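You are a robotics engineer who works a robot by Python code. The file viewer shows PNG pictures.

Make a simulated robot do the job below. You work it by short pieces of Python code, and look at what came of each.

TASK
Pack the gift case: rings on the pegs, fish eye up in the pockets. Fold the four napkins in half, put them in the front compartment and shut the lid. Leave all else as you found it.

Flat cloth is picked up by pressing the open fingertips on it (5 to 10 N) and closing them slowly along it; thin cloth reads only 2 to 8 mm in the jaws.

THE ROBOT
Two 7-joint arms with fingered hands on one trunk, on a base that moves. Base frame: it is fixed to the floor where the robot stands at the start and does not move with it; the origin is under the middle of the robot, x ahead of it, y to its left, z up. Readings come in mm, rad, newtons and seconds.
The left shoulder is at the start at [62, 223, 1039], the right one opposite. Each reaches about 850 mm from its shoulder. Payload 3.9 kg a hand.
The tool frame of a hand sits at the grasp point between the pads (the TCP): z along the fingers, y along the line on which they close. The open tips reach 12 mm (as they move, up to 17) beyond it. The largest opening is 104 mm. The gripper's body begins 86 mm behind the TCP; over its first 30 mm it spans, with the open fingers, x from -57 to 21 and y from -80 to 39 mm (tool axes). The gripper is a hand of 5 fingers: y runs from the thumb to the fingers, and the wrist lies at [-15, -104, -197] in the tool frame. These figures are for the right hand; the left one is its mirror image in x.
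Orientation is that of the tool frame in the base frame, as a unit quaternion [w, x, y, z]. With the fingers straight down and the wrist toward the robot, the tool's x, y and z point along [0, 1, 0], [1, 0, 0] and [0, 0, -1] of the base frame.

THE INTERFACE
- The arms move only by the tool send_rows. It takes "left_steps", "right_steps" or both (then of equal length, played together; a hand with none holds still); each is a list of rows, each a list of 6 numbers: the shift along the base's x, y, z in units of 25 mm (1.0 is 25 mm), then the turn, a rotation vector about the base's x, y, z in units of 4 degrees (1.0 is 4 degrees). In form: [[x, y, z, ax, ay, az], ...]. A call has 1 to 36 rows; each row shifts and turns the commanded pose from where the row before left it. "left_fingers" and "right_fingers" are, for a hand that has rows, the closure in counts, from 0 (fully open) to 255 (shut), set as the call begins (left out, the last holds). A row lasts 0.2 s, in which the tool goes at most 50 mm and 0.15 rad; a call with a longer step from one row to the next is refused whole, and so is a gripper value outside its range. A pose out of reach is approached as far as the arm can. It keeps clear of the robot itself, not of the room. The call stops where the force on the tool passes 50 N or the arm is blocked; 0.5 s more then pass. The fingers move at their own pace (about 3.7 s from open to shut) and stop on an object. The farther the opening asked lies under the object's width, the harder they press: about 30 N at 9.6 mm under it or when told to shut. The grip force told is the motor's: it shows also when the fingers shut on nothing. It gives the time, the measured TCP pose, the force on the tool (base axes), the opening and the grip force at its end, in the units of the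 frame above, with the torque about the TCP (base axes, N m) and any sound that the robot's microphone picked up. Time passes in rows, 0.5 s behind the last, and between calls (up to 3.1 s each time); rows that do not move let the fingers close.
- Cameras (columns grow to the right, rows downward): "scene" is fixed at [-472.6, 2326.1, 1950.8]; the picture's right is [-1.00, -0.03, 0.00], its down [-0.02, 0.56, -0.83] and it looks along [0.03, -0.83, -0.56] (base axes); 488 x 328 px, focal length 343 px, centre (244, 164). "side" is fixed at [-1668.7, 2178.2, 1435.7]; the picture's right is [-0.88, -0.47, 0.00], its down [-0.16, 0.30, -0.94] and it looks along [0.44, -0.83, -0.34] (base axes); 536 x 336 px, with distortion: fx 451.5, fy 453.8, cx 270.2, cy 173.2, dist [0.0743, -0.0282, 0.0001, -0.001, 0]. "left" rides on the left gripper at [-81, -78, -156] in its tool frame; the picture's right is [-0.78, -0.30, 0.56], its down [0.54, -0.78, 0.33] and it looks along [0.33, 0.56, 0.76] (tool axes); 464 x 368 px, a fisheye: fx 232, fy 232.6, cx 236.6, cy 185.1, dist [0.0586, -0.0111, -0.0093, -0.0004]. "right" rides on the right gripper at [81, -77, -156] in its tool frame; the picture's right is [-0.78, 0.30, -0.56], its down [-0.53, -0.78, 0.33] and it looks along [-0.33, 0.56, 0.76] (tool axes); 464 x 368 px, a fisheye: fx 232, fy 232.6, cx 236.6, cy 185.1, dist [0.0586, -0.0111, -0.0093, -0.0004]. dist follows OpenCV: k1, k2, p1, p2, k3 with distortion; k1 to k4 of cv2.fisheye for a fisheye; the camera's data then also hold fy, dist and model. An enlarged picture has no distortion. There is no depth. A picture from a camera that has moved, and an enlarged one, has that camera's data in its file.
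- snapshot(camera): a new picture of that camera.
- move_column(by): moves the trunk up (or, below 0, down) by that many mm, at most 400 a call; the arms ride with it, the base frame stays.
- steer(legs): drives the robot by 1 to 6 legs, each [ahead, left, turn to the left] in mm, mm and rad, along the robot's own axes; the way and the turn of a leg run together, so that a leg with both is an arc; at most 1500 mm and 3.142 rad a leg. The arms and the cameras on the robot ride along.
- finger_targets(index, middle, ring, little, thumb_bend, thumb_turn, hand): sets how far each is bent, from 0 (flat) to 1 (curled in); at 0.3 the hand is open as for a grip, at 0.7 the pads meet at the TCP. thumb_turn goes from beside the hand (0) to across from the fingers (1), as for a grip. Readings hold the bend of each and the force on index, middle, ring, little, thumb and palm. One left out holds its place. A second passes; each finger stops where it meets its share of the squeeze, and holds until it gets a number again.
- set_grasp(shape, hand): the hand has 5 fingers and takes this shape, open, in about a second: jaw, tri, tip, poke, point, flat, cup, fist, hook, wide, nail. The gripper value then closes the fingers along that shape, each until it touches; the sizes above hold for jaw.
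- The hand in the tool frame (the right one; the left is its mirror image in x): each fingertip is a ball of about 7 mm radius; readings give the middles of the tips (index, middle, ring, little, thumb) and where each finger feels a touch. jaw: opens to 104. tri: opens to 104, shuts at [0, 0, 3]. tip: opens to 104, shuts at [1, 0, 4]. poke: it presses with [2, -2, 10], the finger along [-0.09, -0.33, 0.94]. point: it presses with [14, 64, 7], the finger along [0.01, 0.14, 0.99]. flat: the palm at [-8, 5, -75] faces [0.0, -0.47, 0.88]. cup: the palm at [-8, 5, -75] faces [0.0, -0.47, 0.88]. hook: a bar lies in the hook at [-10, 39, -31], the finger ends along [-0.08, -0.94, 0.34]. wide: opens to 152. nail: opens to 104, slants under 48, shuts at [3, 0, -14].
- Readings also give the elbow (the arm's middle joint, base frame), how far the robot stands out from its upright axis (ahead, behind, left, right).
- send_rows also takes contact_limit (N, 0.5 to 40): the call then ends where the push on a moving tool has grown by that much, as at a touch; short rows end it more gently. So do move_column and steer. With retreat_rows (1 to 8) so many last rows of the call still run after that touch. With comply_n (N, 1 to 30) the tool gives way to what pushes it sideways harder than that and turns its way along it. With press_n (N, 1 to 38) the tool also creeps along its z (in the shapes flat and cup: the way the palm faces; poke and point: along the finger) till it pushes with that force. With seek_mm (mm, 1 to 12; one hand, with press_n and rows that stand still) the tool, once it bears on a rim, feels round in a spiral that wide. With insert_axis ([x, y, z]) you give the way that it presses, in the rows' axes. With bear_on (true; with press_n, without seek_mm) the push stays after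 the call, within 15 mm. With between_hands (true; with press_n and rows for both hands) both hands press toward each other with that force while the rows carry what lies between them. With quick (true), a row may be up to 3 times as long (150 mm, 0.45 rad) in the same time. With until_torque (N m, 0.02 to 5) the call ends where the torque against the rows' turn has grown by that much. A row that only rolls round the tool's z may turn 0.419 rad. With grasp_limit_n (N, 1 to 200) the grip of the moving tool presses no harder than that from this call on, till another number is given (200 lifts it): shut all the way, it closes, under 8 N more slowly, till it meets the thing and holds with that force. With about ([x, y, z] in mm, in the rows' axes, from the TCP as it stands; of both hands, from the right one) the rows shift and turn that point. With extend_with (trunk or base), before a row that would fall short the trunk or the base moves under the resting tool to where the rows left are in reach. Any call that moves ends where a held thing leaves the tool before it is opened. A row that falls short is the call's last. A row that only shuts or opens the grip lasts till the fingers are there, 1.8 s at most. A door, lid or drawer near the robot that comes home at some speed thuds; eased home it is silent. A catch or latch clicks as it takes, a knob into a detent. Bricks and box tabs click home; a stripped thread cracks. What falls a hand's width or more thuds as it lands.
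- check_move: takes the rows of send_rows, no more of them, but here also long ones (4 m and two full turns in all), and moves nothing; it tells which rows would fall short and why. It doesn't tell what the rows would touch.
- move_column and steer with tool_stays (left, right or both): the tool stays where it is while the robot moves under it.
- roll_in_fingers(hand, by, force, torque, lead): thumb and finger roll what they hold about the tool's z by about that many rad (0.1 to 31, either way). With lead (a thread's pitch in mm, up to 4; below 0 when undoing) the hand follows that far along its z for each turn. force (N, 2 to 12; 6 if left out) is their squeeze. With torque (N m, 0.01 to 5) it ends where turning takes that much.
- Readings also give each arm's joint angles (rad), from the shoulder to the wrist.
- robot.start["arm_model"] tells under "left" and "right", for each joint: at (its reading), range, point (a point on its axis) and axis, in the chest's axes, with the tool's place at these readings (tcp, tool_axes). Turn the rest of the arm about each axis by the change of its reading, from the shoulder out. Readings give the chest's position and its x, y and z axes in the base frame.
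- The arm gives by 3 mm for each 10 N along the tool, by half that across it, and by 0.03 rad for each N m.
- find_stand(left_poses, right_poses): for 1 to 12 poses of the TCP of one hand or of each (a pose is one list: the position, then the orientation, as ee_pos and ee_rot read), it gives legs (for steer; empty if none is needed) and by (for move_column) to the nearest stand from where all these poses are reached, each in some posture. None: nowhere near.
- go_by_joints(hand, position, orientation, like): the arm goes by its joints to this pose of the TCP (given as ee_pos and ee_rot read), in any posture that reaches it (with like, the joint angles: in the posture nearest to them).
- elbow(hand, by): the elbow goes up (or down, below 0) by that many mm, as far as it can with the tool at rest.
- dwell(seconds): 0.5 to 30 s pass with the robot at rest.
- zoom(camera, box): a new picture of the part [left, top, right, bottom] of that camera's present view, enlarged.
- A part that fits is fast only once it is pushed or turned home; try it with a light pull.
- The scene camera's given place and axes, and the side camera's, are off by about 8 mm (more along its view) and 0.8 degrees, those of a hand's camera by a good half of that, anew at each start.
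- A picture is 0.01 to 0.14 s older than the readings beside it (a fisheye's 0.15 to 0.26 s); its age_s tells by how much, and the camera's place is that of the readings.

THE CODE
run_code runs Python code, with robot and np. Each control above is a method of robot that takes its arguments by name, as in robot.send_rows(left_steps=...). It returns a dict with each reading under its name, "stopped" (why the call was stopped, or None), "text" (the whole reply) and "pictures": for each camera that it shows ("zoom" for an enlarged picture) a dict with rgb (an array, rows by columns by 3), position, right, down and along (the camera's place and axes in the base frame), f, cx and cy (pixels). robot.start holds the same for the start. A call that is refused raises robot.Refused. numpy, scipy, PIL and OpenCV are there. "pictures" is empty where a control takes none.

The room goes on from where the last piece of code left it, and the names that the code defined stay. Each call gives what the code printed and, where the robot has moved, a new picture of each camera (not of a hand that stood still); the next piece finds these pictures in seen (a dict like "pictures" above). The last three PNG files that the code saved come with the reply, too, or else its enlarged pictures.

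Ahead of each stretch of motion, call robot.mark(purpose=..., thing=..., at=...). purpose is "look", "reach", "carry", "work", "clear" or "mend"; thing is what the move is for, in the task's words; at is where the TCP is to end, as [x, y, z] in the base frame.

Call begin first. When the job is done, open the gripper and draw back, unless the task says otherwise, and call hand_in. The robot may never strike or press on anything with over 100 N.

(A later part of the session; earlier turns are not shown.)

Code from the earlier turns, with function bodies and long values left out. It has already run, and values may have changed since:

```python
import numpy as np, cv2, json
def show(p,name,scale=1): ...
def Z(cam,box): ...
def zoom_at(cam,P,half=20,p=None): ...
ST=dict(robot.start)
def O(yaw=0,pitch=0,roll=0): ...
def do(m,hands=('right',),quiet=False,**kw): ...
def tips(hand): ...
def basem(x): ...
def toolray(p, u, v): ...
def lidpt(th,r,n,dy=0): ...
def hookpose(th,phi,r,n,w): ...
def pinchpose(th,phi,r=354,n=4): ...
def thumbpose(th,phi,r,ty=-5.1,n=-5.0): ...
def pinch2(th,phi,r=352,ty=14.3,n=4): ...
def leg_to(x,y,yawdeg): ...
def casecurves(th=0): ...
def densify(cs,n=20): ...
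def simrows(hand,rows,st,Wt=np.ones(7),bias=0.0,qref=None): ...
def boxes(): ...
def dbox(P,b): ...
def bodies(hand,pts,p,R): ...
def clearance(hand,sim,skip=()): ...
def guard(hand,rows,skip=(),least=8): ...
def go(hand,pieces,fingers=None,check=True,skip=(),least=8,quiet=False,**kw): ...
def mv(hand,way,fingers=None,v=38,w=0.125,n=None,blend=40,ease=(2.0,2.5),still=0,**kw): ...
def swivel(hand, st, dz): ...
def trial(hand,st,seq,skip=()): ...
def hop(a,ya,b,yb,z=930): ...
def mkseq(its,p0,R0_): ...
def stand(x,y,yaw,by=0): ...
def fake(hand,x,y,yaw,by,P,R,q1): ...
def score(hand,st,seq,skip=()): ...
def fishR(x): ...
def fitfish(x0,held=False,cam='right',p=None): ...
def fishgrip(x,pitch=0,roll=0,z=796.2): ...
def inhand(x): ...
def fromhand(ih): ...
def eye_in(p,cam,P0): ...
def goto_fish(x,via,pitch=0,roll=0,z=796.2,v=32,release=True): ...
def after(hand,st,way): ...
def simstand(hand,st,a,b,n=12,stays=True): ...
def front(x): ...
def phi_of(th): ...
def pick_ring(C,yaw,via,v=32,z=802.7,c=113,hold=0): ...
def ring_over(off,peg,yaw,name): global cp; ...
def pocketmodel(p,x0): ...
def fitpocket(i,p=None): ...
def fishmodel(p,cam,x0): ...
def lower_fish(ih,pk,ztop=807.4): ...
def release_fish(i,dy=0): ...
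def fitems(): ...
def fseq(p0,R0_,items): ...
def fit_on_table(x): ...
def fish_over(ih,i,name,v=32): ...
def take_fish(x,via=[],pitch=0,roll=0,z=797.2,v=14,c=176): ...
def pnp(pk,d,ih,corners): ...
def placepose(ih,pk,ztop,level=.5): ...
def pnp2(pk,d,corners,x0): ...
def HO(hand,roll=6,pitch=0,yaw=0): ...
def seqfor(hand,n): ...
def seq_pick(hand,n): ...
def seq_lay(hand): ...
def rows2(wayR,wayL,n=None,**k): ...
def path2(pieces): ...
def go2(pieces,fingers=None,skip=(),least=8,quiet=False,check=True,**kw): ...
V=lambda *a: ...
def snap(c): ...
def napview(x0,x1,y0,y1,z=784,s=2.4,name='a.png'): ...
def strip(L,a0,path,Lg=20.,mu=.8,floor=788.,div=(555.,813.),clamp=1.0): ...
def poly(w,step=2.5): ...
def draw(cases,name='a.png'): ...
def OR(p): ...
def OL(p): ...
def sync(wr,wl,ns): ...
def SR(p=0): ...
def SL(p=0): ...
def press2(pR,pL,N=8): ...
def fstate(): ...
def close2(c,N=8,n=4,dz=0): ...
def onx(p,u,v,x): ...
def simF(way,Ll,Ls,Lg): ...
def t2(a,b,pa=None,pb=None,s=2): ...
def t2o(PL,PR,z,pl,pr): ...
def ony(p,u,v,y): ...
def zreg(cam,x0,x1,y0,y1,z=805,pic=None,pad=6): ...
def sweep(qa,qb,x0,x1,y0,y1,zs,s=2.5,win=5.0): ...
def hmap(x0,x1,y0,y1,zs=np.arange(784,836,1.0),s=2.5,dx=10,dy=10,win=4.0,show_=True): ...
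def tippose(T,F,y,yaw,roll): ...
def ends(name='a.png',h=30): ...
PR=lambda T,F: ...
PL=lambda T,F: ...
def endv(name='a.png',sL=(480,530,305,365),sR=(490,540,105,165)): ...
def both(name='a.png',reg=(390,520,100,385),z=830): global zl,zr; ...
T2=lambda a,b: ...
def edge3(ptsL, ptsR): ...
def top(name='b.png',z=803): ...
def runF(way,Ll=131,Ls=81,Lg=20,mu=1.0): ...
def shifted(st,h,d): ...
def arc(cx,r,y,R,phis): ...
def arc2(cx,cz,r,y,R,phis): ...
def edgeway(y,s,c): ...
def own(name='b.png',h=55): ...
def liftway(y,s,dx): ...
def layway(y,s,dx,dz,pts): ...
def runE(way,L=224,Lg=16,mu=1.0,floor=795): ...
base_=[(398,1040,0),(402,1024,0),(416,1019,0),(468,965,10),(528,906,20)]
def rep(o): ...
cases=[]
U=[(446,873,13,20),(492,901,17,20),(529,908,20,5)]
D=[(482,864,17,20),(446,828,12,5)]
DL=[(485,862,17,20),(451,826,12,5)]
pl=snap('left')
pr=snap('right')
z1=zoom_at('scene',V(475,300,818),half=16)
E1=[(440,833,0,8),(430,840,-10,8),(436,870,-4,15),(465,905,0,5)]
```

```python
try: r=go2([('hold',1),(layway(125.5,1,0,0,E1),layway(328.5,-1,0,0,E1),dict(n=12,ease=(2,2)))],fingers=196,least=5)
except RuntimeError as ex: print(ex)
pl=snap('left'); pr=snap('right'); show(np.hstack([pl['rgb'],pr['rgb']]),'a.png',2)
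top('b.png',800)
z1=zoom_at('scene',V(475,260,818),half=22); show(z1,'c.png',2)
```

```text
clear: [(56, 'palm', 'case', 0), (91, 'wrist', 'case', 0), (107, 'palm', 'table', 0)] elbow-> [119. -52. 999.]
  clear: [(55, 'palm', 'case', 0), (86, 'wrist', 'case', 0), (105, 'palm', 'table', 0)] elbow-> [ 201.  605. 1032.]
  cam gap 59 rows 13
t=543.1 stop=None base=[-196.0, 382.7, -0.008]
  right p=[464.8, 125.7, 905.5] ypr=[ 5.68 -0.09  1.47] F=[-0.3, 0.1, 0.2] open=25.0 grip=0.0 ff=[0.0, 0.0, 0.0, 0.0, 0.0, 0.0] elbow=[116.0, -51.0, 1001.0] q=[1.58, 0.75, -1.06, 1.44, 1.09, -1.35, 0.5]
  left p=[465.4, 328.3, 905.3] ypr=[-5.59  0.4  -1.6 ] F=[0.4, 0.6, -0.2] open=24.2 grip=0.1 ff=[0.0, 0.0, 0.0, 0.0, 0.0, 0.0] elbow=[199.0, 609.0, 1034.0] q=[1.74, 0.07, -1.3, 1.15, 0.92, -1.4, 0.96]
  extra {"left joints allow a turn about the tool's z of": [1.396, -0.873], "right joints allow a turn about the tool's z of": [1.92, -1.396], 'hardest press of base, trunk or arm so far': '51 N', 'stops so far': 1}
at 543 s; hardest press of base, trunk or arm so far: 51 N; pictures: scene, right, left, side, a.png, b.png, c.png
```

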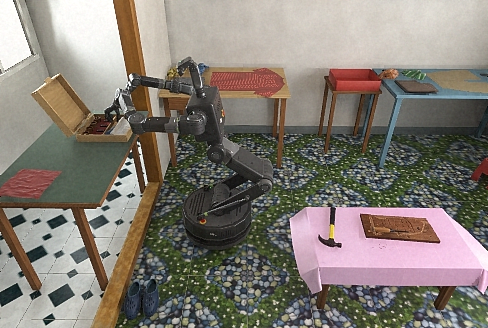

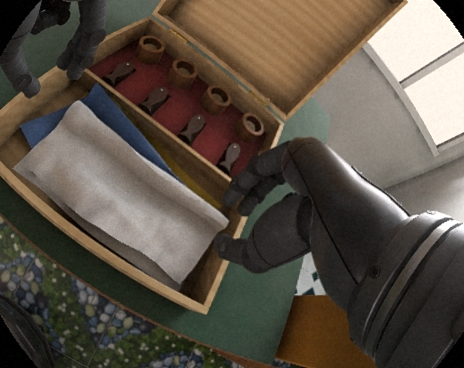

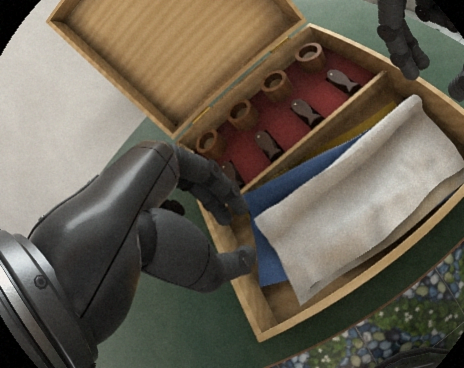

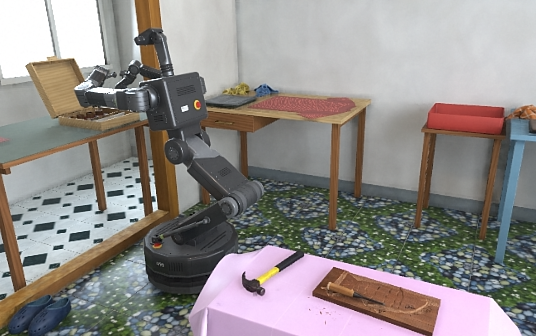

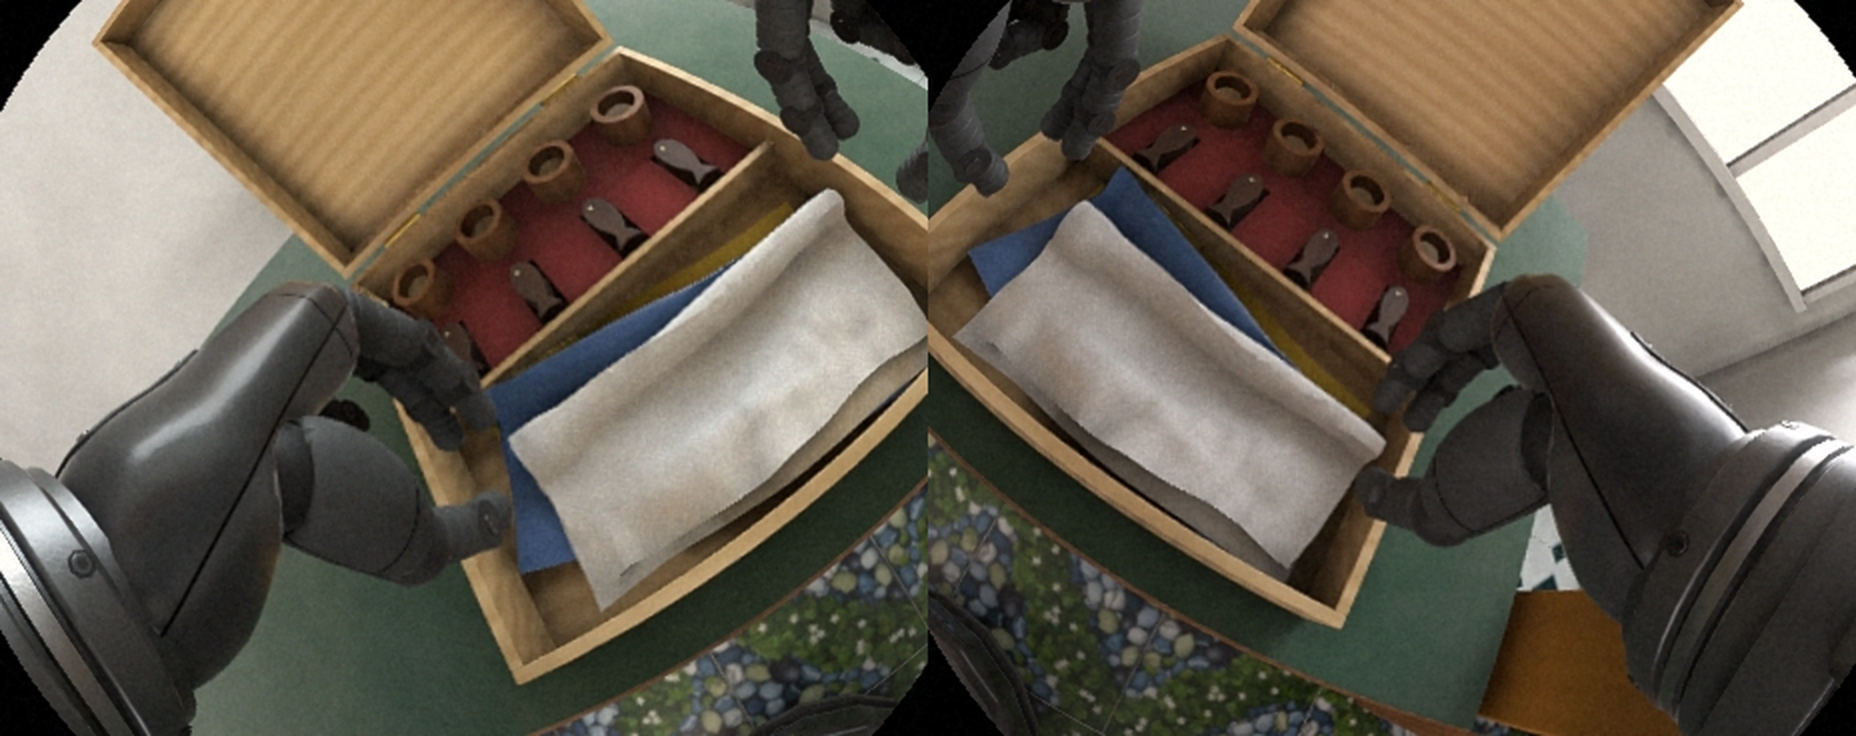

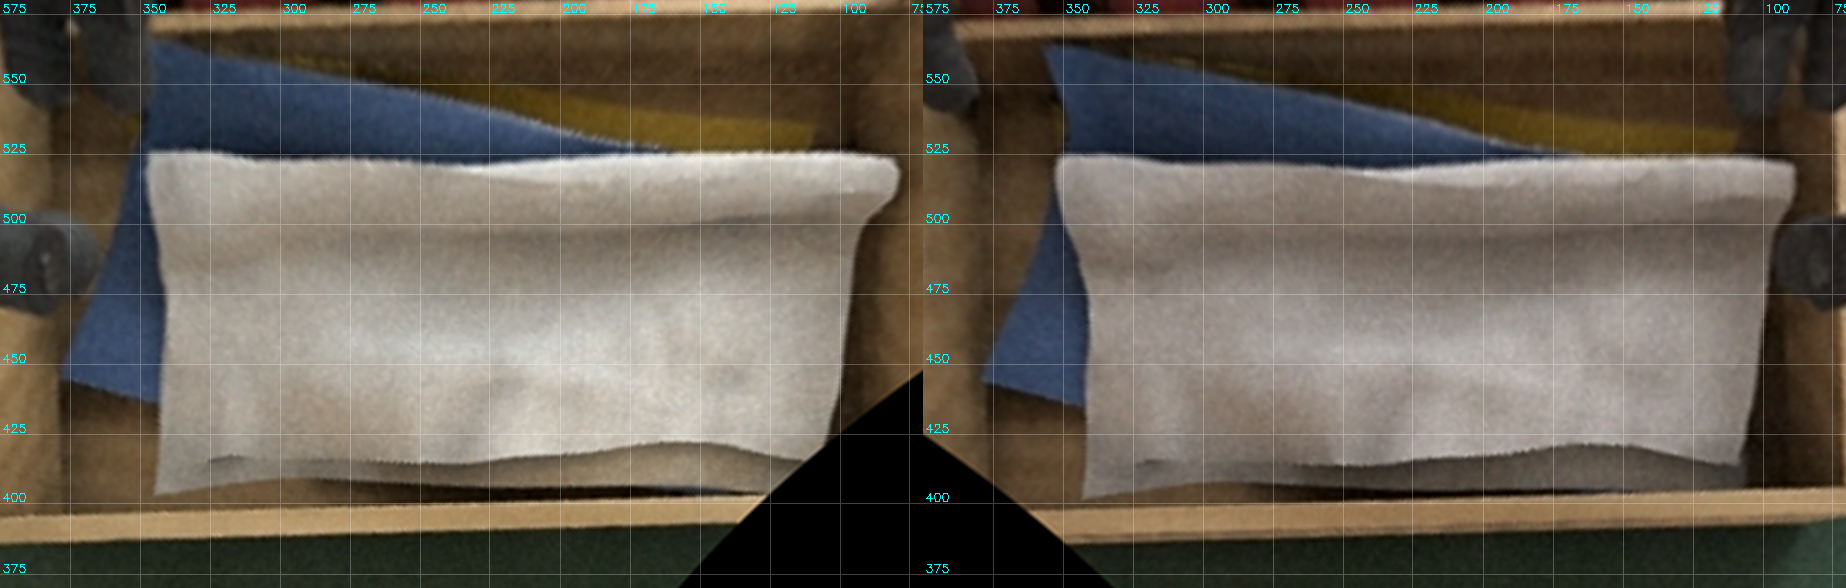

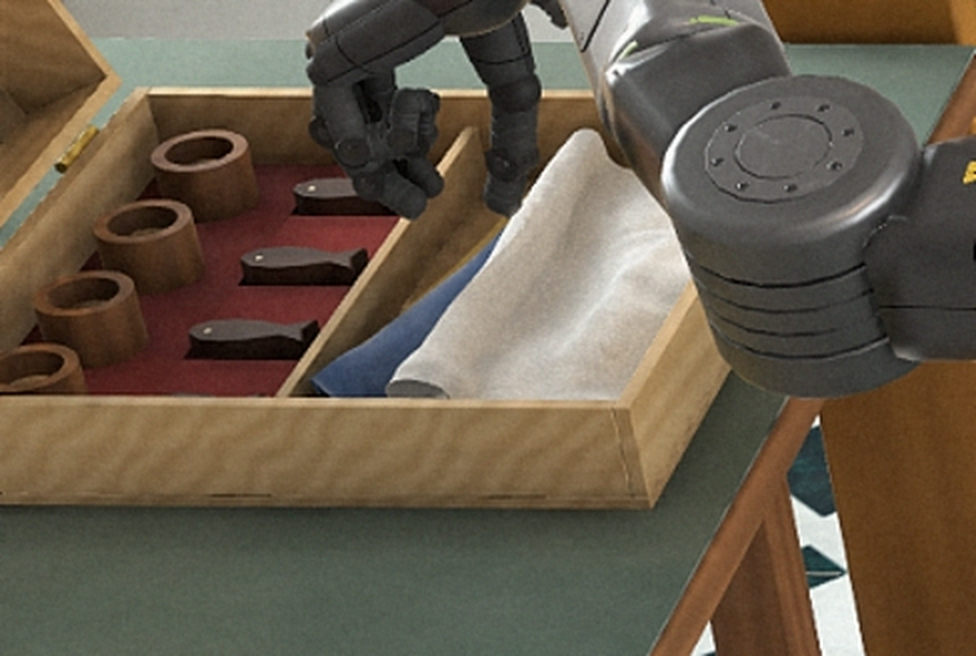

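```python
for bx,by in((30,680),(10,680)):
  d=V(bx+196,by-382.7,0); print('BASE',bx,by)
  for h,y,s,x in(('right',770,1,712),('left',970,-1,716)):
    Oh=lambda p,yw=5: O(s*yw,p,s*1.5)
    st=after(h,ST,[(V(x-d[0]-15,y-d[1],900),Oh(5))]); st=shifted(st,h,d)
    st=trial(h,st,[('down',[(V(x,y,793),Oh(0))])])
    d2=V(-196-bx,-60,0); st=shifted(st,h,d2); c=337 if s>0 else 331
    c=c+3
    seq=[('drag',[(V(c+30,y-170,793),Oh(0))]),('rise',[(V(c+15,y-170,840),Oh(25,7))]),('front',edgeway(y-170,s,c)[0][1:]),('in',edgeway(y-170,s,c)[1]),('lift',liftway(y-170,s,0))]
    print(h); trial(h,st,seq)
```

```text
BASE 30 680
  down    err  0 [1.55, -0.11, -1.3, 0.86, 0.73, -1.21, 0.92] [414. 510. 972.] [(71, 'palm', 'table', 5), (113, 'elbow', 'case', 5)]
right
  drag    err  0 [1.43, 0.38, -1.3, 1.74, 0.7, -1.49, 1.18] [166. 290. 939.] [(71, 'palm', 'table', 0), (118, 'wrist', 'table', 3)]
  rise    err  0 [1.4, 0.48, -1.39, 2.07, 0.23, -1.49, 1.37] [151. 260. 932.] [(75, 'palm', 'table', 0), (125, 'wrist', 'table', 0)]
  front   err  0 [1.01, 0.47, -1.87, 1.81, -1.36, -1.59, 1.96] [ 86. 265. 825.] [(98, 'palm', 'table', 9), (149, 'wrist', 'table', 2)]
  in      err  0 [1.04, 0.45, -1.84, 1.74, -1.32, -1.55, 2.02] [ 95. 268. 832.] [(70, 'palm', 'table', 2), (129, 'wrist', 'table', 2)]
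  lift    err  0 [1.86, 0.4, -1.19, 1.81, 0.56, -1.47, 1.16] [ 177.  284. 1072.] [(70, 'palm', 'table', 0), (113, 'wrist', 'table', 3)]
  down    err  0 [1.47, 0.79, -1.23, 1.3, 1.1, -1.04, 0.45] [ 336. 1120.  973.] [(71, 'palm', 'table', 5), (118, 'wrist', 'table', 5)]
left
  drag    err  0 [1.41, 0.87, -1.27, 1.93, 0.85, -1.28, 1.0] [  90. 1077.  963.] [(71, 'palm', 'table', 0), (118, 'wrist', 'table', 4)]
  rise    err  0 [1.28, 1.04, -1.25, 2.25, 0.34, -1.14, 1.25] [  41. 1113.  957.] [(75, 'palm', 'table', 0), (125, 'wrist', 'table', 0)]
  front   err  0 [0.59, 0.94, -1.36, 1.94, -1.66, -1.28, 2.27] [ -40. 1095.  847.] [(95, 'palm', 'table', 9), (147, 'wrist', 'table', 2)]
  in      err  0 [0.64, 0.91, -1.34, 1.87, -1.63, -1.23, 2.3] [ -27. 1088.  844.] [(66, 'palm', 'table', 2), (126, 'wrist', 'table', 2)]
  lift    err  0 [1.79, 0.87, -1.09, 1.96, 0.76, -1.24, 0.97] [  99. 1079. 1052.] [(66, 'palm', 'table', 0), (105, 'wrist', 'table', 3)]
BASE 10 680
  down    err  0 [1.57, -0.18, -1.28, 0.69, 0.76, -1.14, 0.83] [391. 531. 980.] [(71, 'palm', 'table', 5), (118, 'wrist', 'table', 5)]
right
  drag    err  0 [1.43, 0.38, -1.3, 1.74, 0.7, -1.49, 1.18] [166. 290. 938.] [(71, 'palm', 'table', 0), (118, 'wrist', 'table', 4)]
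  rise    err  0 [1.4, 0.48, -1.39, 2.07, 0.23, -1.49, 1.37] [151. 260. 932.] [(75, 'palm', 'table', 0), (125, 'wrist', 'table', 0)]
  front   err  0 [1.01, 0.47, -1.86, 1.81, -1.36, -1.59, 1.96] [ 86. 264. 825.] [(98, 'palm', 'table', 9), (149, 'wrist', 'table', 2)]
  in      err  0 [1.04, 0.45, -1.84, 1.74, -1.32, -1.55, 2.02] [ 94. 268. 831.] [(70, 'palm', 'table', 2), (129, 'wrist', 'table', 2)]
  lift    err  0 [1.86, 0.4, -1.19, 1.81, 0.56, -1.47, 1.15] [ 177.  284. 1071.] [(70, 'palm', 'table', 0), (113, 'wrist', 'table', 3)]
  down    err  0 [1.49, 0.73, -1.22, 1.19, 1.11, -1.03, 0.39] [ 330. 1104.  973.] [(71, 'palm', 'table', 5), (118, 'wrist', 'table', 5)]
left
  drag    err  0 [1.41, 0.87, -1.27, 1.93, 0.85, -1.28, 1.0] [  90. 1077.  963.] [(71, 'palm', 'table', 0), (118, 'wrist', 'table', 4)]
  rise    err  0 [1.28, 1.04, -1.24, 2.25, 0.34, -1.14, 1.25] [  41. 1113.  957.] [(75, 'palm', 'table', 0), (125, 'wrist', 'table', 0)]
  front   err  0 [0.59, 0.94, -1.36, 1.94, -1.66, -1.28, 2.27] [ -41. 1095.  847.] [(95, 'palm', 'table', 9), (147, 'wrist', 'table', 2)]
  in      err  0 [0.64, 0.91, -1.34, 1.87, -1.63, -1.23, 2.31] [ -27. 1088.  843.] [(66, 'palm', 'table', 2), (126, 'wrist', 'table', 2)]
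  lift    err  0 [1.79, 0.87, -1.09, 1.96, 0.75, -1.24, 0.97] [  99. 1079. 1052.] [(66, 'palm', 'table', 0), (105, 'wrist', 'table', 3)]
at 543 s; hardest press of base, trunk or arm so far: 51 N; pictures: none, as the robot has not moved
```

```python
robot.mark(purpose='reach',thing='red napkin',at=[710,770,793])
r=go2([([(V(440,473,905),O(5,3,1.5))],[(V(445,674,905),O(-5,3,-1.5))],dict(v=42,ease=(1.5,1.5)))],least=5,quiet=True)
r=do('steer',hands=('right','left'),legs=[leg_to(68,680,0)])
napview(620,940,700,1040,z=782,s=2.4,name='a.png')
```

```text
clear: [(132, 'fore', 'post', 0), (133, 'palm', 'case', 0), (157, 'wrist', 'post', 0)] elbow-> [ 197.  181. 1017.]
  clear: [(133, 'palm', 'case', 0), (179, 'wrist', 'case', 0), (183, 'palm', 'table', 0)] elbow-> [  84.  855. 1012.]
  cam gap 63 rows 10
t=553.4 stop=stopped in leg 1: the robot was blocked (the scanner: something stands in the base's way); the commanded pose is now the measured one base=[61.3, 675.0, -0.001]
  right p=[696.2, 767.5, 904.9] ypr=[5.48 3.23 1.39] F=[-0.1, 0.2, 0.4] open=25.0 grip=0.1 ff=[0.1, 0.1, 0.1, 0.0, 0.0, 0.1] elbow=[454.0, 471.0, 1018.0] q=[1.68, -0.0, -1.24, 1.23, 0.78, -1.48, 1.05]
  left p=[700.0, 968.0, 905.0] ypr=[-4.67  2.74 -1.59] F=[0.4, 0.6, -0.1] open=24.2 grip=0.0 ff=[0.0, 0.1, 0.0, 0.0, 0.1, 0.0] elbow=[337.0, 1147.0, 1013.0] q=[1.61, 0.92, -1.16, 1.57, 1.15, -1.25, 0.55]
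  extra {'hardest press of base, trunk or arm so far': '51 N', 'stops so far': 2, 'stopped in leg 1': "the robot was blocked (the scanner: something stands in the base's way); the commanded pose is now the measured one"}
at 553 s; hardest press of base, trunk or arm so far: 51 N; pictures: scene, right, left, side, a.png
```

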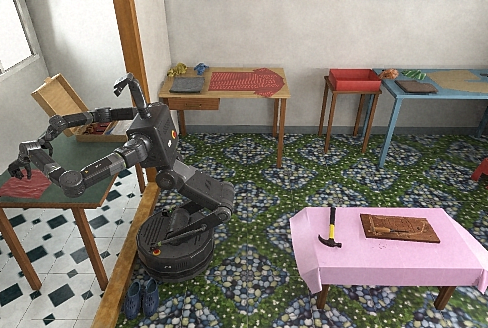

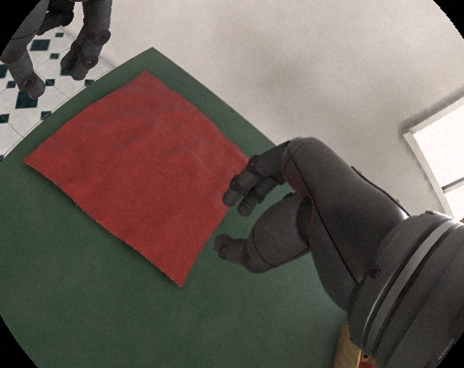

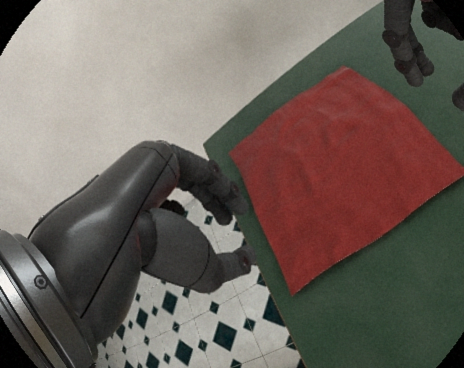

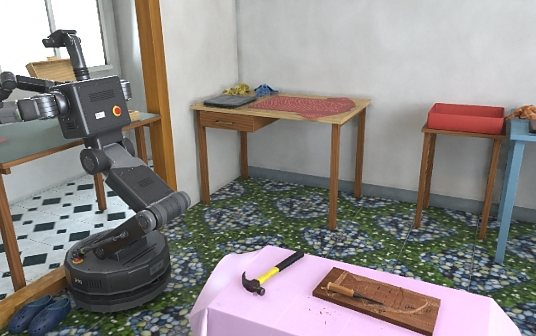

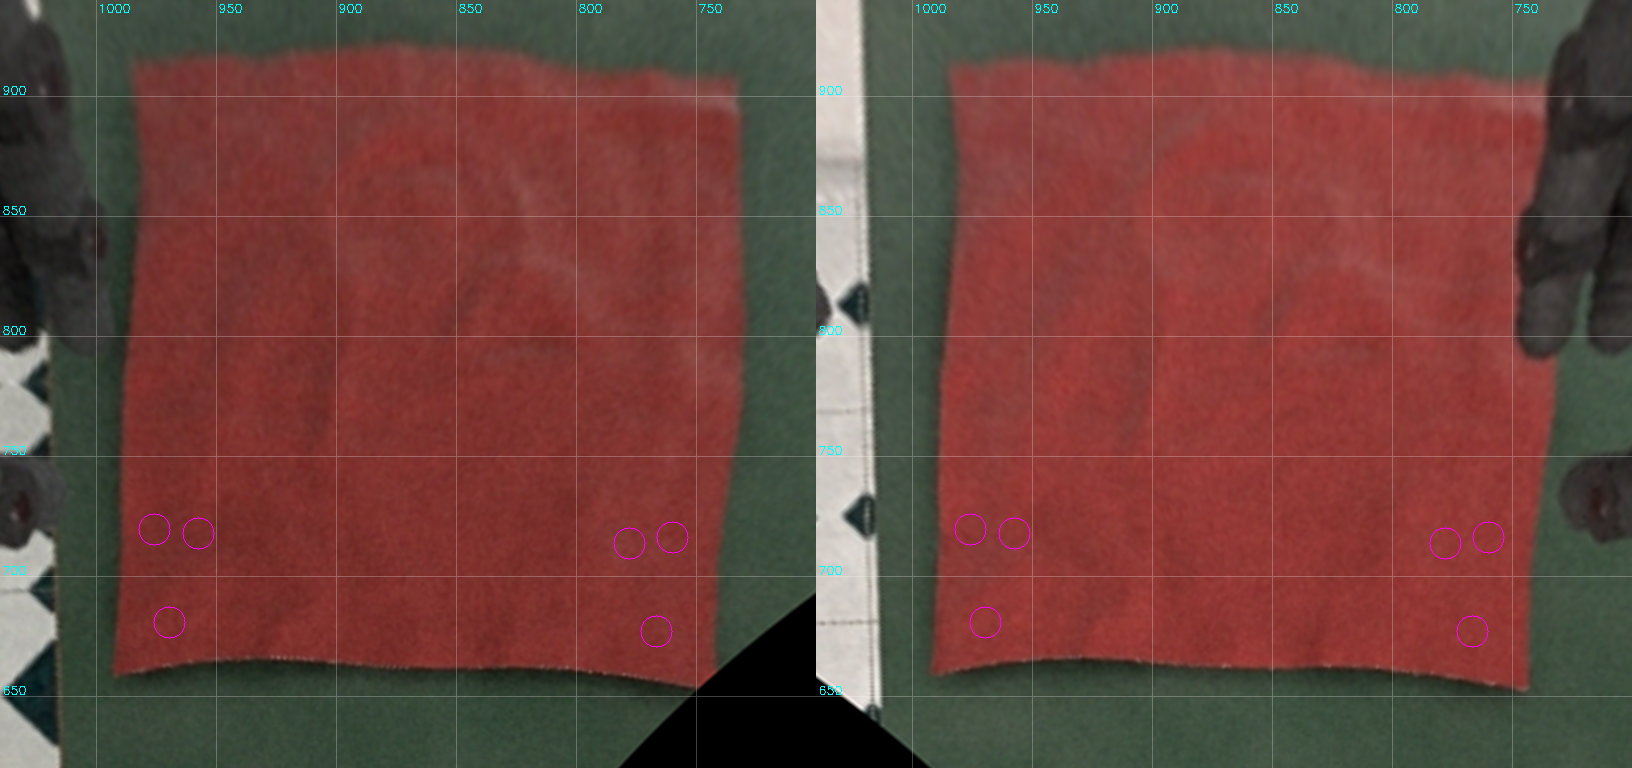

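```python
RR,RL=O(5,0,1.5),O(-5,0,-1.5)
robot.mark(purpose='reach',thing='red napkin',at=[716,767,792])
r=go2([([(V(716,767,798),RR)],[(V(721,968,798),RL)],dict(v=25,ease=(1.5,2.5)))],least=5,quiet=True)
r=go2([([(V(716,767,794.5),RR)],[(V(721,968,794),RL)],dict(n=2,ease=(1,1.5))),('hold',3)],press_n=4,insert_axis=[0,0,-1],bear_on=True,check=False)
fstate(); print(r['text'][-600:])
zf=Z('scene',[110,260,190,328]); show(zf,'a.png',2)
```

```text
clear: [(76, 'palm', 'table', 6), (94, 'elbow', 'case', 6), (106, 'upper', 'case', 6)] elbow-> [449. 485. 968.]
  clear: [(76, 'palm', 'table', 6), (123, 'wrist', 'table', 6), (158, 'cam', 'table', 6)] elbow-> [ 349. 1133.  974.]
  cam gap 62 rows 7
t=556.7 stop=None base=[61.3, 675.0, -0.001]
  right p=[716.7, 767.1, 792.6] ypr=[ 4.94 -0.02  1.38] F=[-0.2, 0.3, 6.9] open=24.8 grip=0.1 ff=[0.0, 0.1, 0.0, 0.0, 0.0, 0.1] elbow=[450.0, 481.0, 991.0] q=[1.61, -0.03, -1.48, 1.04, 0.85, -1.22, 1.09]
  left p=[720.9, 968.3, 791.5] ypr=[-4.7   0.15 -1.7 ] F=[0.1, 0.5, 4.6] open=24.5 grip=0.1 ff=[0.1, 0.0, 0.0, 0.0, 0.0, 0.0] elbow=[346.0, 1131.0, 970.0] q=[1.43, 0.85, -1.2, 1.43, 1.06, -1.06, 0.52]
  extra {'left_mean force': [0.27, 0.7, 3.43], 'left_still pressing with': 4, 'right_mean force': [-0.45, 0.22, 4.48], 'right_still pressing with': 4, "left joints allow a turn about the tool's z of": [1.396, -2.094], "right joints allow a turn about the tool's z of": [0.698, -1.222], 'hardest press of base, trunk or arm so far': '51 N', 'stops so far': 2}
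  right p [716.7, 767.1, 792.6] F [-0.2, 0.3, 6.9] meanF [-0.45, 0.22, 4.48] open 24.8 grip 0.1 tips [[8.5, 18.0, 3.6], [-9.5, 19.0, 3.8], [-0.4, -21.3, 3.1]]
  left p [720.9, 968.3, 791.5] F [0.1, 0.5, 4.6] meanF [0.27, 0.7, 3.43] open 24.5 grip 0.1 tips [[-9.2, 18.4, 4.3], [9.1, 18.5, 4.0], [-0.2, -19.5, 2.8]]
[-37.5, -7.8, -61.6], [-0.4, -21.3, 3.1]]
right_joint angles: [1.614, -0.031, -1.48, 1.045, 0.85, -1.22, 1.087]
right_elbow: [450.0, 481.0, 991.0]
left joints allow a turn about the tool's z of: [1.396, -2.094]
right joints allow a turn about the tool's z of: [0.698, -1.222]
trunk travel left (down, up): [-162.0, 229.0]
robot x, y, heading: [61.3, 675.0, -0.001]
stands out: [720.0, 430.0, 530.0, 280.0]
chest position: [89.0, 675.3, 1043.2]
chest axes: [[0.9823, -0.0002, -0.1875], [-0.0001, 1.0, -0.0016], [0.1875, 0.0016, 0.9823]]
hardest press of base, trunk or arm so far: 51 N
stops so far: 2
at 557 s; hardest press of base, trunk or arm so far: 51 N; pictures: scene, right, left, side, a.png
```

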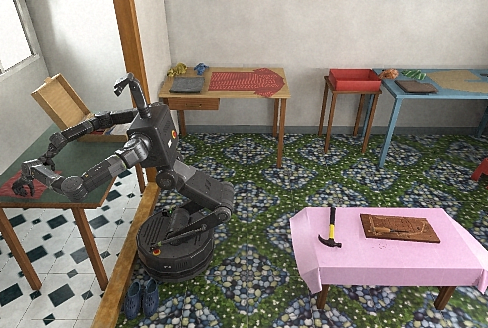

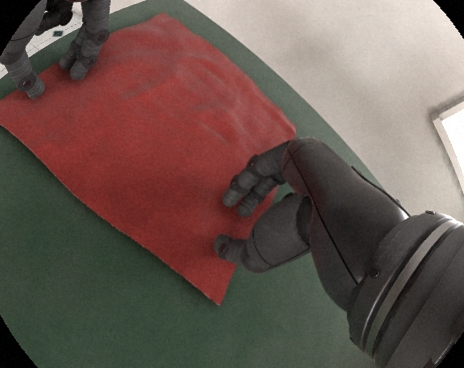

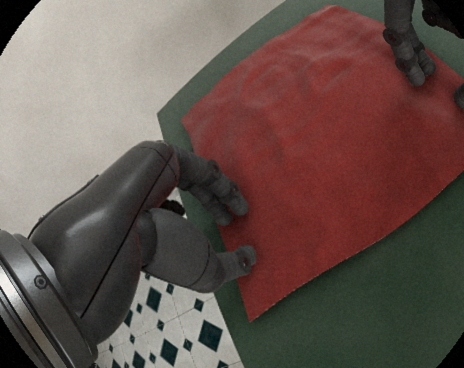

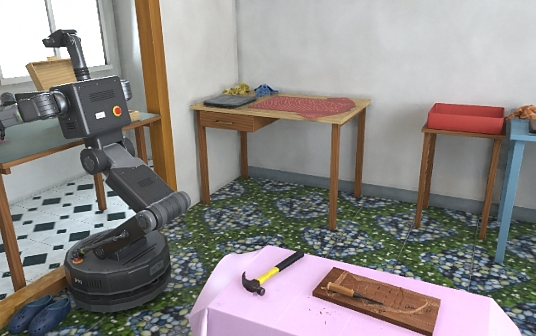

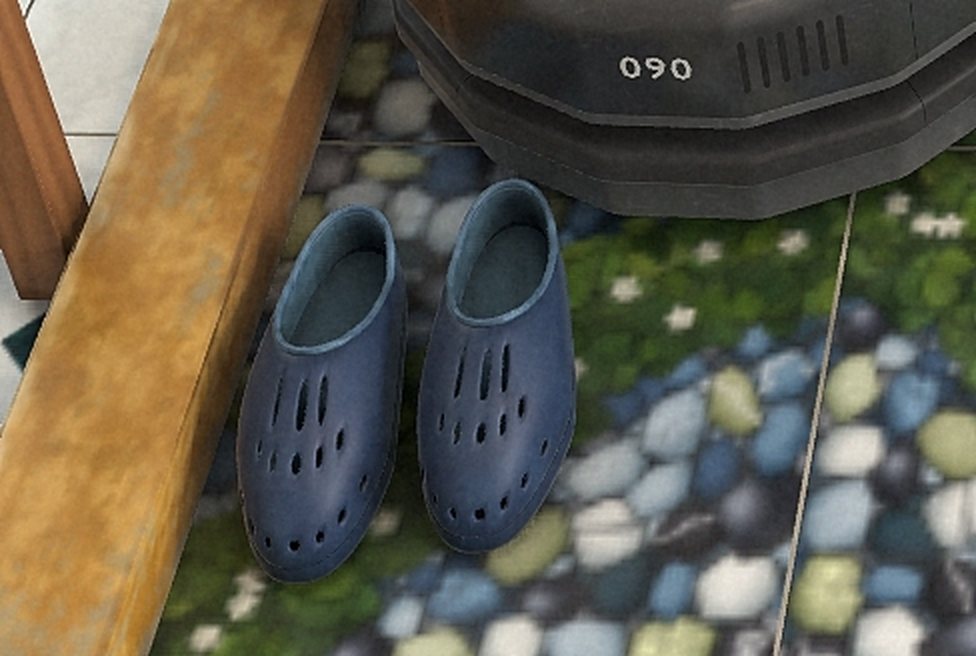

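```python
robot.mark(purpose='work',thing='red napkin (slide it to the table edge)',at=[460,707,792])
r=do('steer',hands=('right','left'),legs=[leg_to(-196,615,0)])
napview(320,720,620,1020,z=782,s=2.0,name='a.png')
```

```text
t=558.9 stop=None base=[-194.2, 610.7, 0.004]
  right p=[457.6, 708.6, 792.7] ypr=[ 5.19 -0.34  1.4 ] F=[0.3, -0.3, 7.4] open=24.0 grip=0.1 ff=[0.0, 0.0, 0.0, 0.0, 0.0, 0.1] elbow=[193.0, 422.0, 992.0] q=[1.61, -0.04, -1.48, 1.04, 0.86, -1.22, 1.08]
  left p=[462.3, 909.5, 791.8] ypr=[-4.46 -0.1  -1.63] F=[0.9, -0.3, 6.5] open=23.5 grip=0.1 ff=[0.0, 0.1, 0.0, 0.1, 0.0, 0.1] elbow=[87.0, 1071.0, 970.0] q=[1.43, 0.85, -1.2, 1.42, 1.07, -1.06, 0.51]
  extra {'hardest press of base, trunk or arm so far': '51 N', 'stops so far': 2}
at 559 s; hardest press of base, trunk or arm so far: 51 N; pictures: scene, right, left, side, a.png
```

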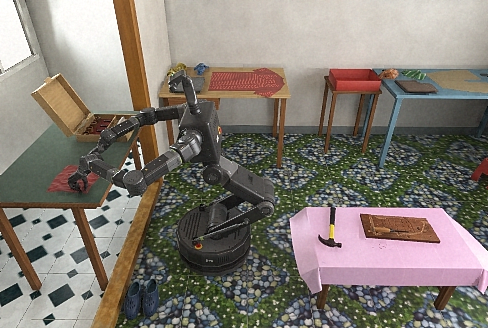

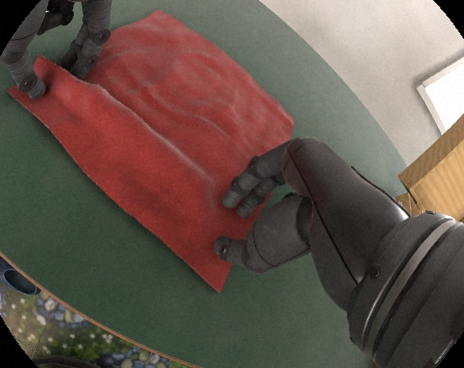

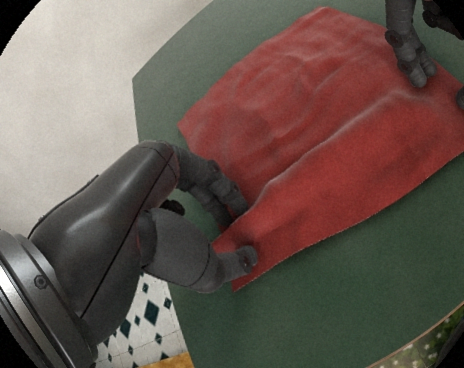

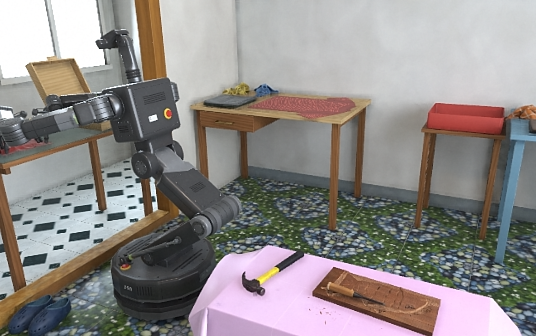

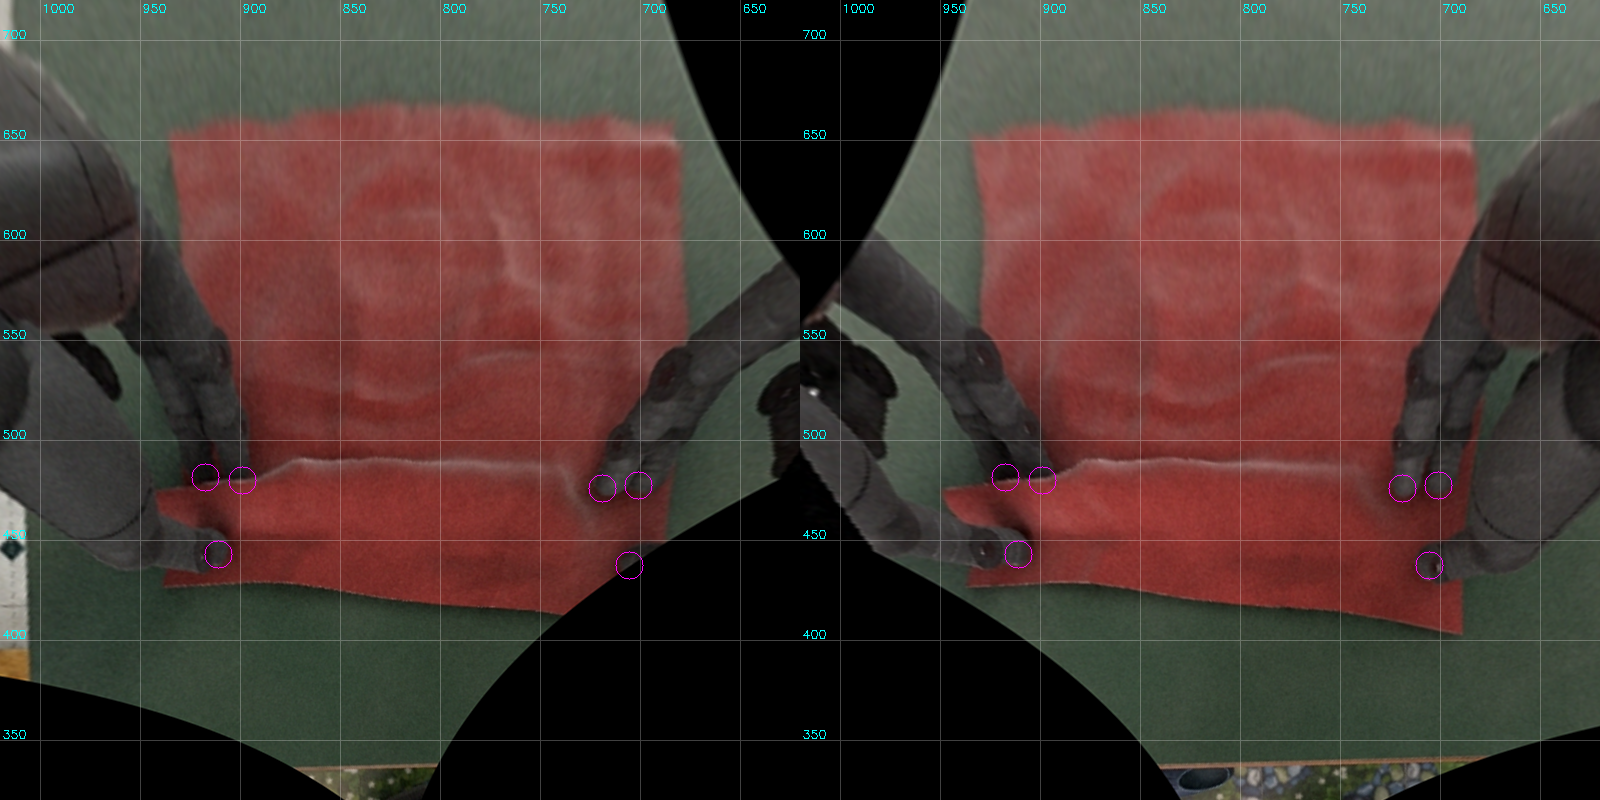

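```python
RR,RL=O(5,12,1.5),O(-5,12,-1.5)
def byThumb(P,R): return V(*P)-R@[0,-20,3.2]
tR=tips('right')[4]; tL=tips('left')[4]; print(tR,tL)
wr=[(byThumb((tR[0],tR[1],790.5),RR),RR)]
wl=[(byThumb((tL[0]+6,tL[1],803),O(-5,8,-1.5)),O(-5,8,-1.5),4),(byThumb((458,tL[1],800),RL),RL,4),(byThumb((458,tL[1],790.5),RL),RL)]
r=go2([(wr,wl,dict(n=6,ease=(0.5,1.5)))],least=5,quiet=True)
pR=byThumb((372,tR[1]-78,790),RR); pL=byThumb((372,tL[1]-78,790),RL)
r=go2([('hold',2),([(pR,RR)],[(pL,RL)],dict(v=18,ease=(1.5,1.5)))],press_n=4,insert_axis=[0,0,-1],bear_on=True,least=5)
napview(290,640,560,940,z=782,s=2.2,name='a.png')
print(tips('right')[4],tips('left')[4])
```

```text
[437.08 705.49 790.49] [442.83 910.74 789.04]
  clear: [(72, 'palm', 'table', 0), (104, 'wrist', 'table', 5), (138, 'cam', 'table', 5)] elbow-> [194. 397. 984.]
  clear: [(76, 'palm', 'table', 0), (104, 'wrist', 'table', 5), (138, 'cam', 'table', 5)] elbow-> [  69. 1084.  959.]
  cam gap 63 rows 6
  clear: [(77, 'palm', 'table', 9), (104, 'wrist', 'table', 3), (138, 'cam', 'table', 2)] elbow-> [182. 301. 977.]
  clear: [(77, 'palm', 'table', 9), (104, 'wrist', 'table', 5), (138, 'cam', 'table', 4)] elbow-> [  54. 1094.  946.]
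  cam gap 68 rows 10
t=563.3 stop=None base=[-194.5, 610.7, 0.004]
  right p=[391.9, 630.2, 797.2] ypr=[ 4.62 12.1   1.79] F=[2.4, 2.8, 6.0] open=24.0 grip=0.0 ff=[0.0, 0.1, 0.0, 0.1, 0.0, 0.0] elbow=[178.0, 301.0, 971.0] q=[1.55, 0.34, -1.53, 1.74, 0.53, -1.36, 1.42]
  left p=[392.1, 832.7, 795.7] ypr=[-5.14 12.17 -1.49] F=[3.1, 3.2, 6.3] open=24.0 grip=0.2 ff=[0.1, 0.0, 0.0, 0.0, 6.1, 0.0] elbow=[51.0, 1092.0, 943.0] q=[1.25, 0.94, -1.15, 1.94, 0.64, -1.09, 0.97]
  extra {'left_still pressing with': 4, 'left_touch': [None, None, None, None, [-2.3, -21.8, 11.9]], 'right_still pressing with': 4, "left joints allow a turn about the tool's z of": [3.491, -2.269], "right joints allow a turn about the tool's z of": [2.269, -2.967], 'hardest press of base, trunk or arm so far': '51 N', 'stops so far': 2}
[373.42 629.99 790.63] [373.9  835.05 788.25]
at 563 s; hardest press of base, trunk or arm so far: 51 N; pictures: scene, right, left, side, a.png
```

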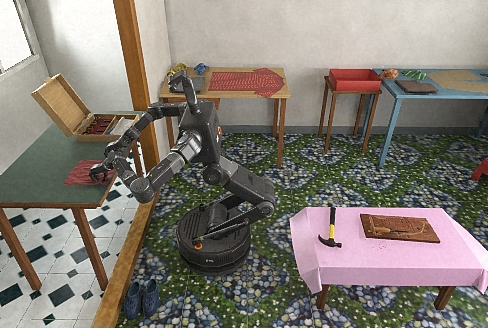

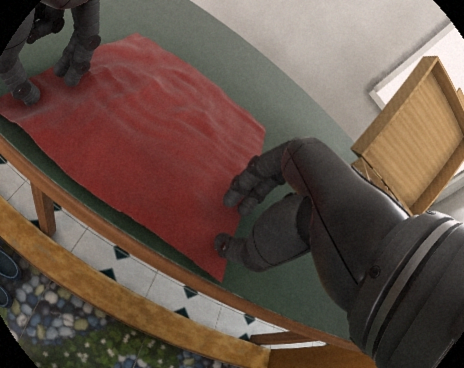

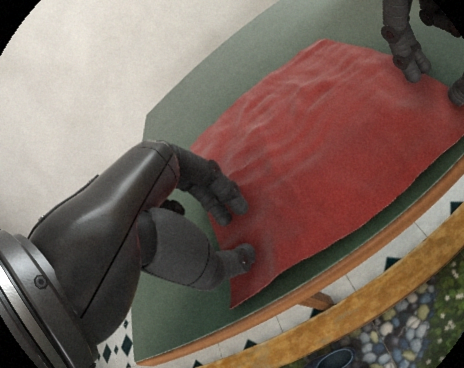

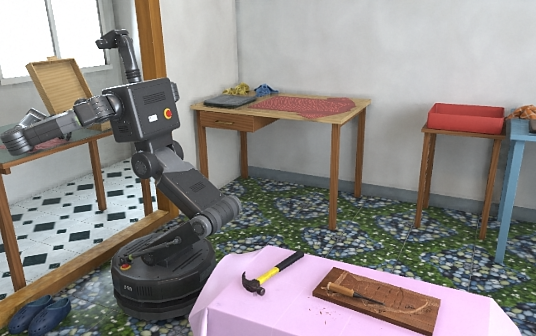

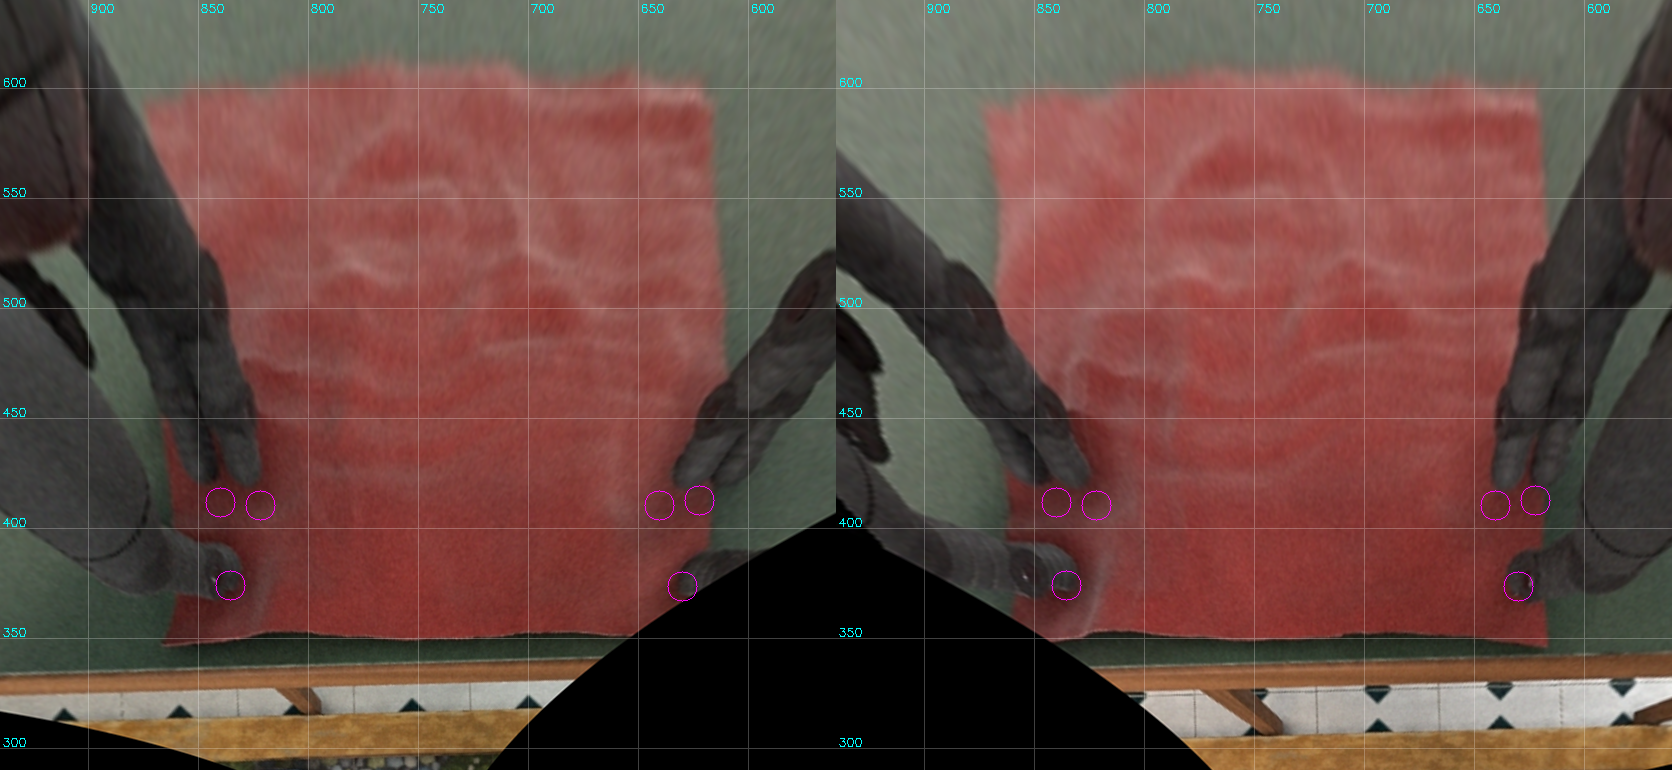

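```python
for h,y,s,c in(('right',642,1,341.5),('left',840,-1,335.5)):
    Oh=lambda p,yw=5: O(s*yw,p,s*1.5)
    trial(h,ST,[('rise',[(V(c+15,y,835),Oh(20,7))]),('front',edgeway(y,s,c)[0][1:]),('in',edgeway(y,s,c)[1]),('lift',liftway(y,s,0))])
wr=[(V(366,630,794.8),O(5,6,1.5),4),(V(354,630,793.5),O(5,-3,1.5))]
wl=[(V(361,832.7,793.6),O(-5,6,-1.5),4),(V(348,832.7,792.7),O(-5,-3,-1.5))]
r=go2([(wr,wl,dict(n=6,ease=(1,1)))],press_n=4,insert_axis=[0,0,-1],least=5,quiet=True)
robot.mark(purpose='reach',thing='red napkin (its near edge)',at=[325,642,775])
r=go2([([(V(357,631,806),O(5,0,1.5),5),(V(360,636,830),O(6,12,1.5))],[(V(351,833,806),O(-5,0,-1.5),5),(V(354,836,830),O(-6,12,-1.5))],dict(n=4,ease=(0.5,1)))],least=5)
napview(280,500,580,900,z=778,s=2.6,name='a.png')
z1=zoom_at('scene',V(350,740,780),half=26); z2=zoom_at('side',V(330,740,780),half=28)
show(z1,'b.png',2); show(z2,'c.png',2)
```

```text
rise    err  0 [1.58, 0.35, -1.55, 1.94, 0.41, -1.48, 1.51] [181. 299. 980.] [(82, 'palm', 'table', 0), (117, 'wrist', 'table', 0)]
  front   err  0 [1.23, 0.23, -2.15, 1.72, -1.1, -1.85, 2.01] [145. 333. 865.] [(95, 'palm', 'table', 10), (147, 'wrist', 'table', 3)]
  in      err  0 [1.26, 0.23, -2.12, 1.65, -1.06, -1.79, 2.07] [149. 333. 872.] [(67, 'palm', 'table', 2), (126, 'wrist', 'table', 2)]
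  lift    err  0 [2.02, 0.31, -1.4, 1.72, 0.63, -1.41, 1.32] [ 177.  310. 1121.] [(68, 'palm', 'table', 0), (112, 'wrist', 'table', 3)]
  rise    err  0 [1.2, 1.11, -1.1, 2.18, 0.54, -1.05, 1.07] [   9. 1123.  958.] [(78, 'palm', 'table', 0), (111, 'wrist', 'table', 0)]
  front   err  0 [0.39, 1.0, -1.09, 1.9, -1.76, -1.15, 2.42] [ -85. 1103.  850.] [(92, 'palm', 'table', 10), (145, 'wrist', 'table', 3)]
  in      err  0 [0.45, 0.96, -1.07, 1.84, -1.75, -1.1, 2.45] [ -71. 1095.  843.] [(64, 'palm', 'table', 2), (123, 'wrist', 'table', 2)]
  lift    err  0 [1.73, 0.95, -1.02, 1.93, 0.82, -1.17, 0.86] [  72. 1095. 1040.] [(64, 'palm', 'table', 0), (104, 'wrist', 'table', 3)]
  clear: [(71, 'palm', 'table', 5), (114, 'wrist', 'table', 0), (152, 'cam', 'table', 0)] elbow-> [183. 310. 979.]
  clear: [(70, 'palm', 'table', 5), (111, 'wrist', 'table', 0), (150, 'cam', 'table', 0)] elbow-> [  61. 1090.  956.]
  cam gap 62 rows 6
  clear: [(87, 'palm', 'table', 0), (141, 'wrist', 'table', 0), (179, 'cam', 'table', 0)] elbow-> [182. 301. 984.]
  clear: [(87, 'palm', 'table', 0), (140, 'wrist', 'table', 0), (180, 'cam', 'table', 0)] elbow-> [  32. 1110.  959.]
  cam gap 64 rows 4
t=566.4 stop=None base=[-194.5, 610.7, 0.004]
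  right p=[358.7, 636.2, 827.9] ypr=[ 6.03 11.8   1.66] F=[-0.1, 0.3, 0.3] open=25.2 grip=0.0 ff=[0.1, 0.0, 0.1, 0.0, 0.0, 0.0] elbow=[179.0, 299.0, 981.0] q=[1.58, 0.34, -1.48, 1.87, 0.58, -1.47, 1.42]
  left p=[353.0, 835.4, 828.1] ypr=[-6.14 11.61 -1.33] F=[0.2, 0.6, -0.3] open=23.0 grip=0.1 ff=[0.0, 0.0, 0.1, 0.0, 0.1, 0.1] elbow=[32.0, 1109.0, 958.0] q=[1.27, 1.03, -1.1, 2.1, 0.72, -1.18, 0.97]
  extra {"left joints allow a turn about the tool's z of": [3.665, -2.094], "right joints allow a turn about the tool's z of": [1.92, -3.84], 'hardest press of base, trunk or arm so far': '51 N', 'stops so far': 2}
at 566 s; hardest press of base, trunk or arm so far: 51 N; pictures: scene, right, left, side, a.png, b.png, c.png
```

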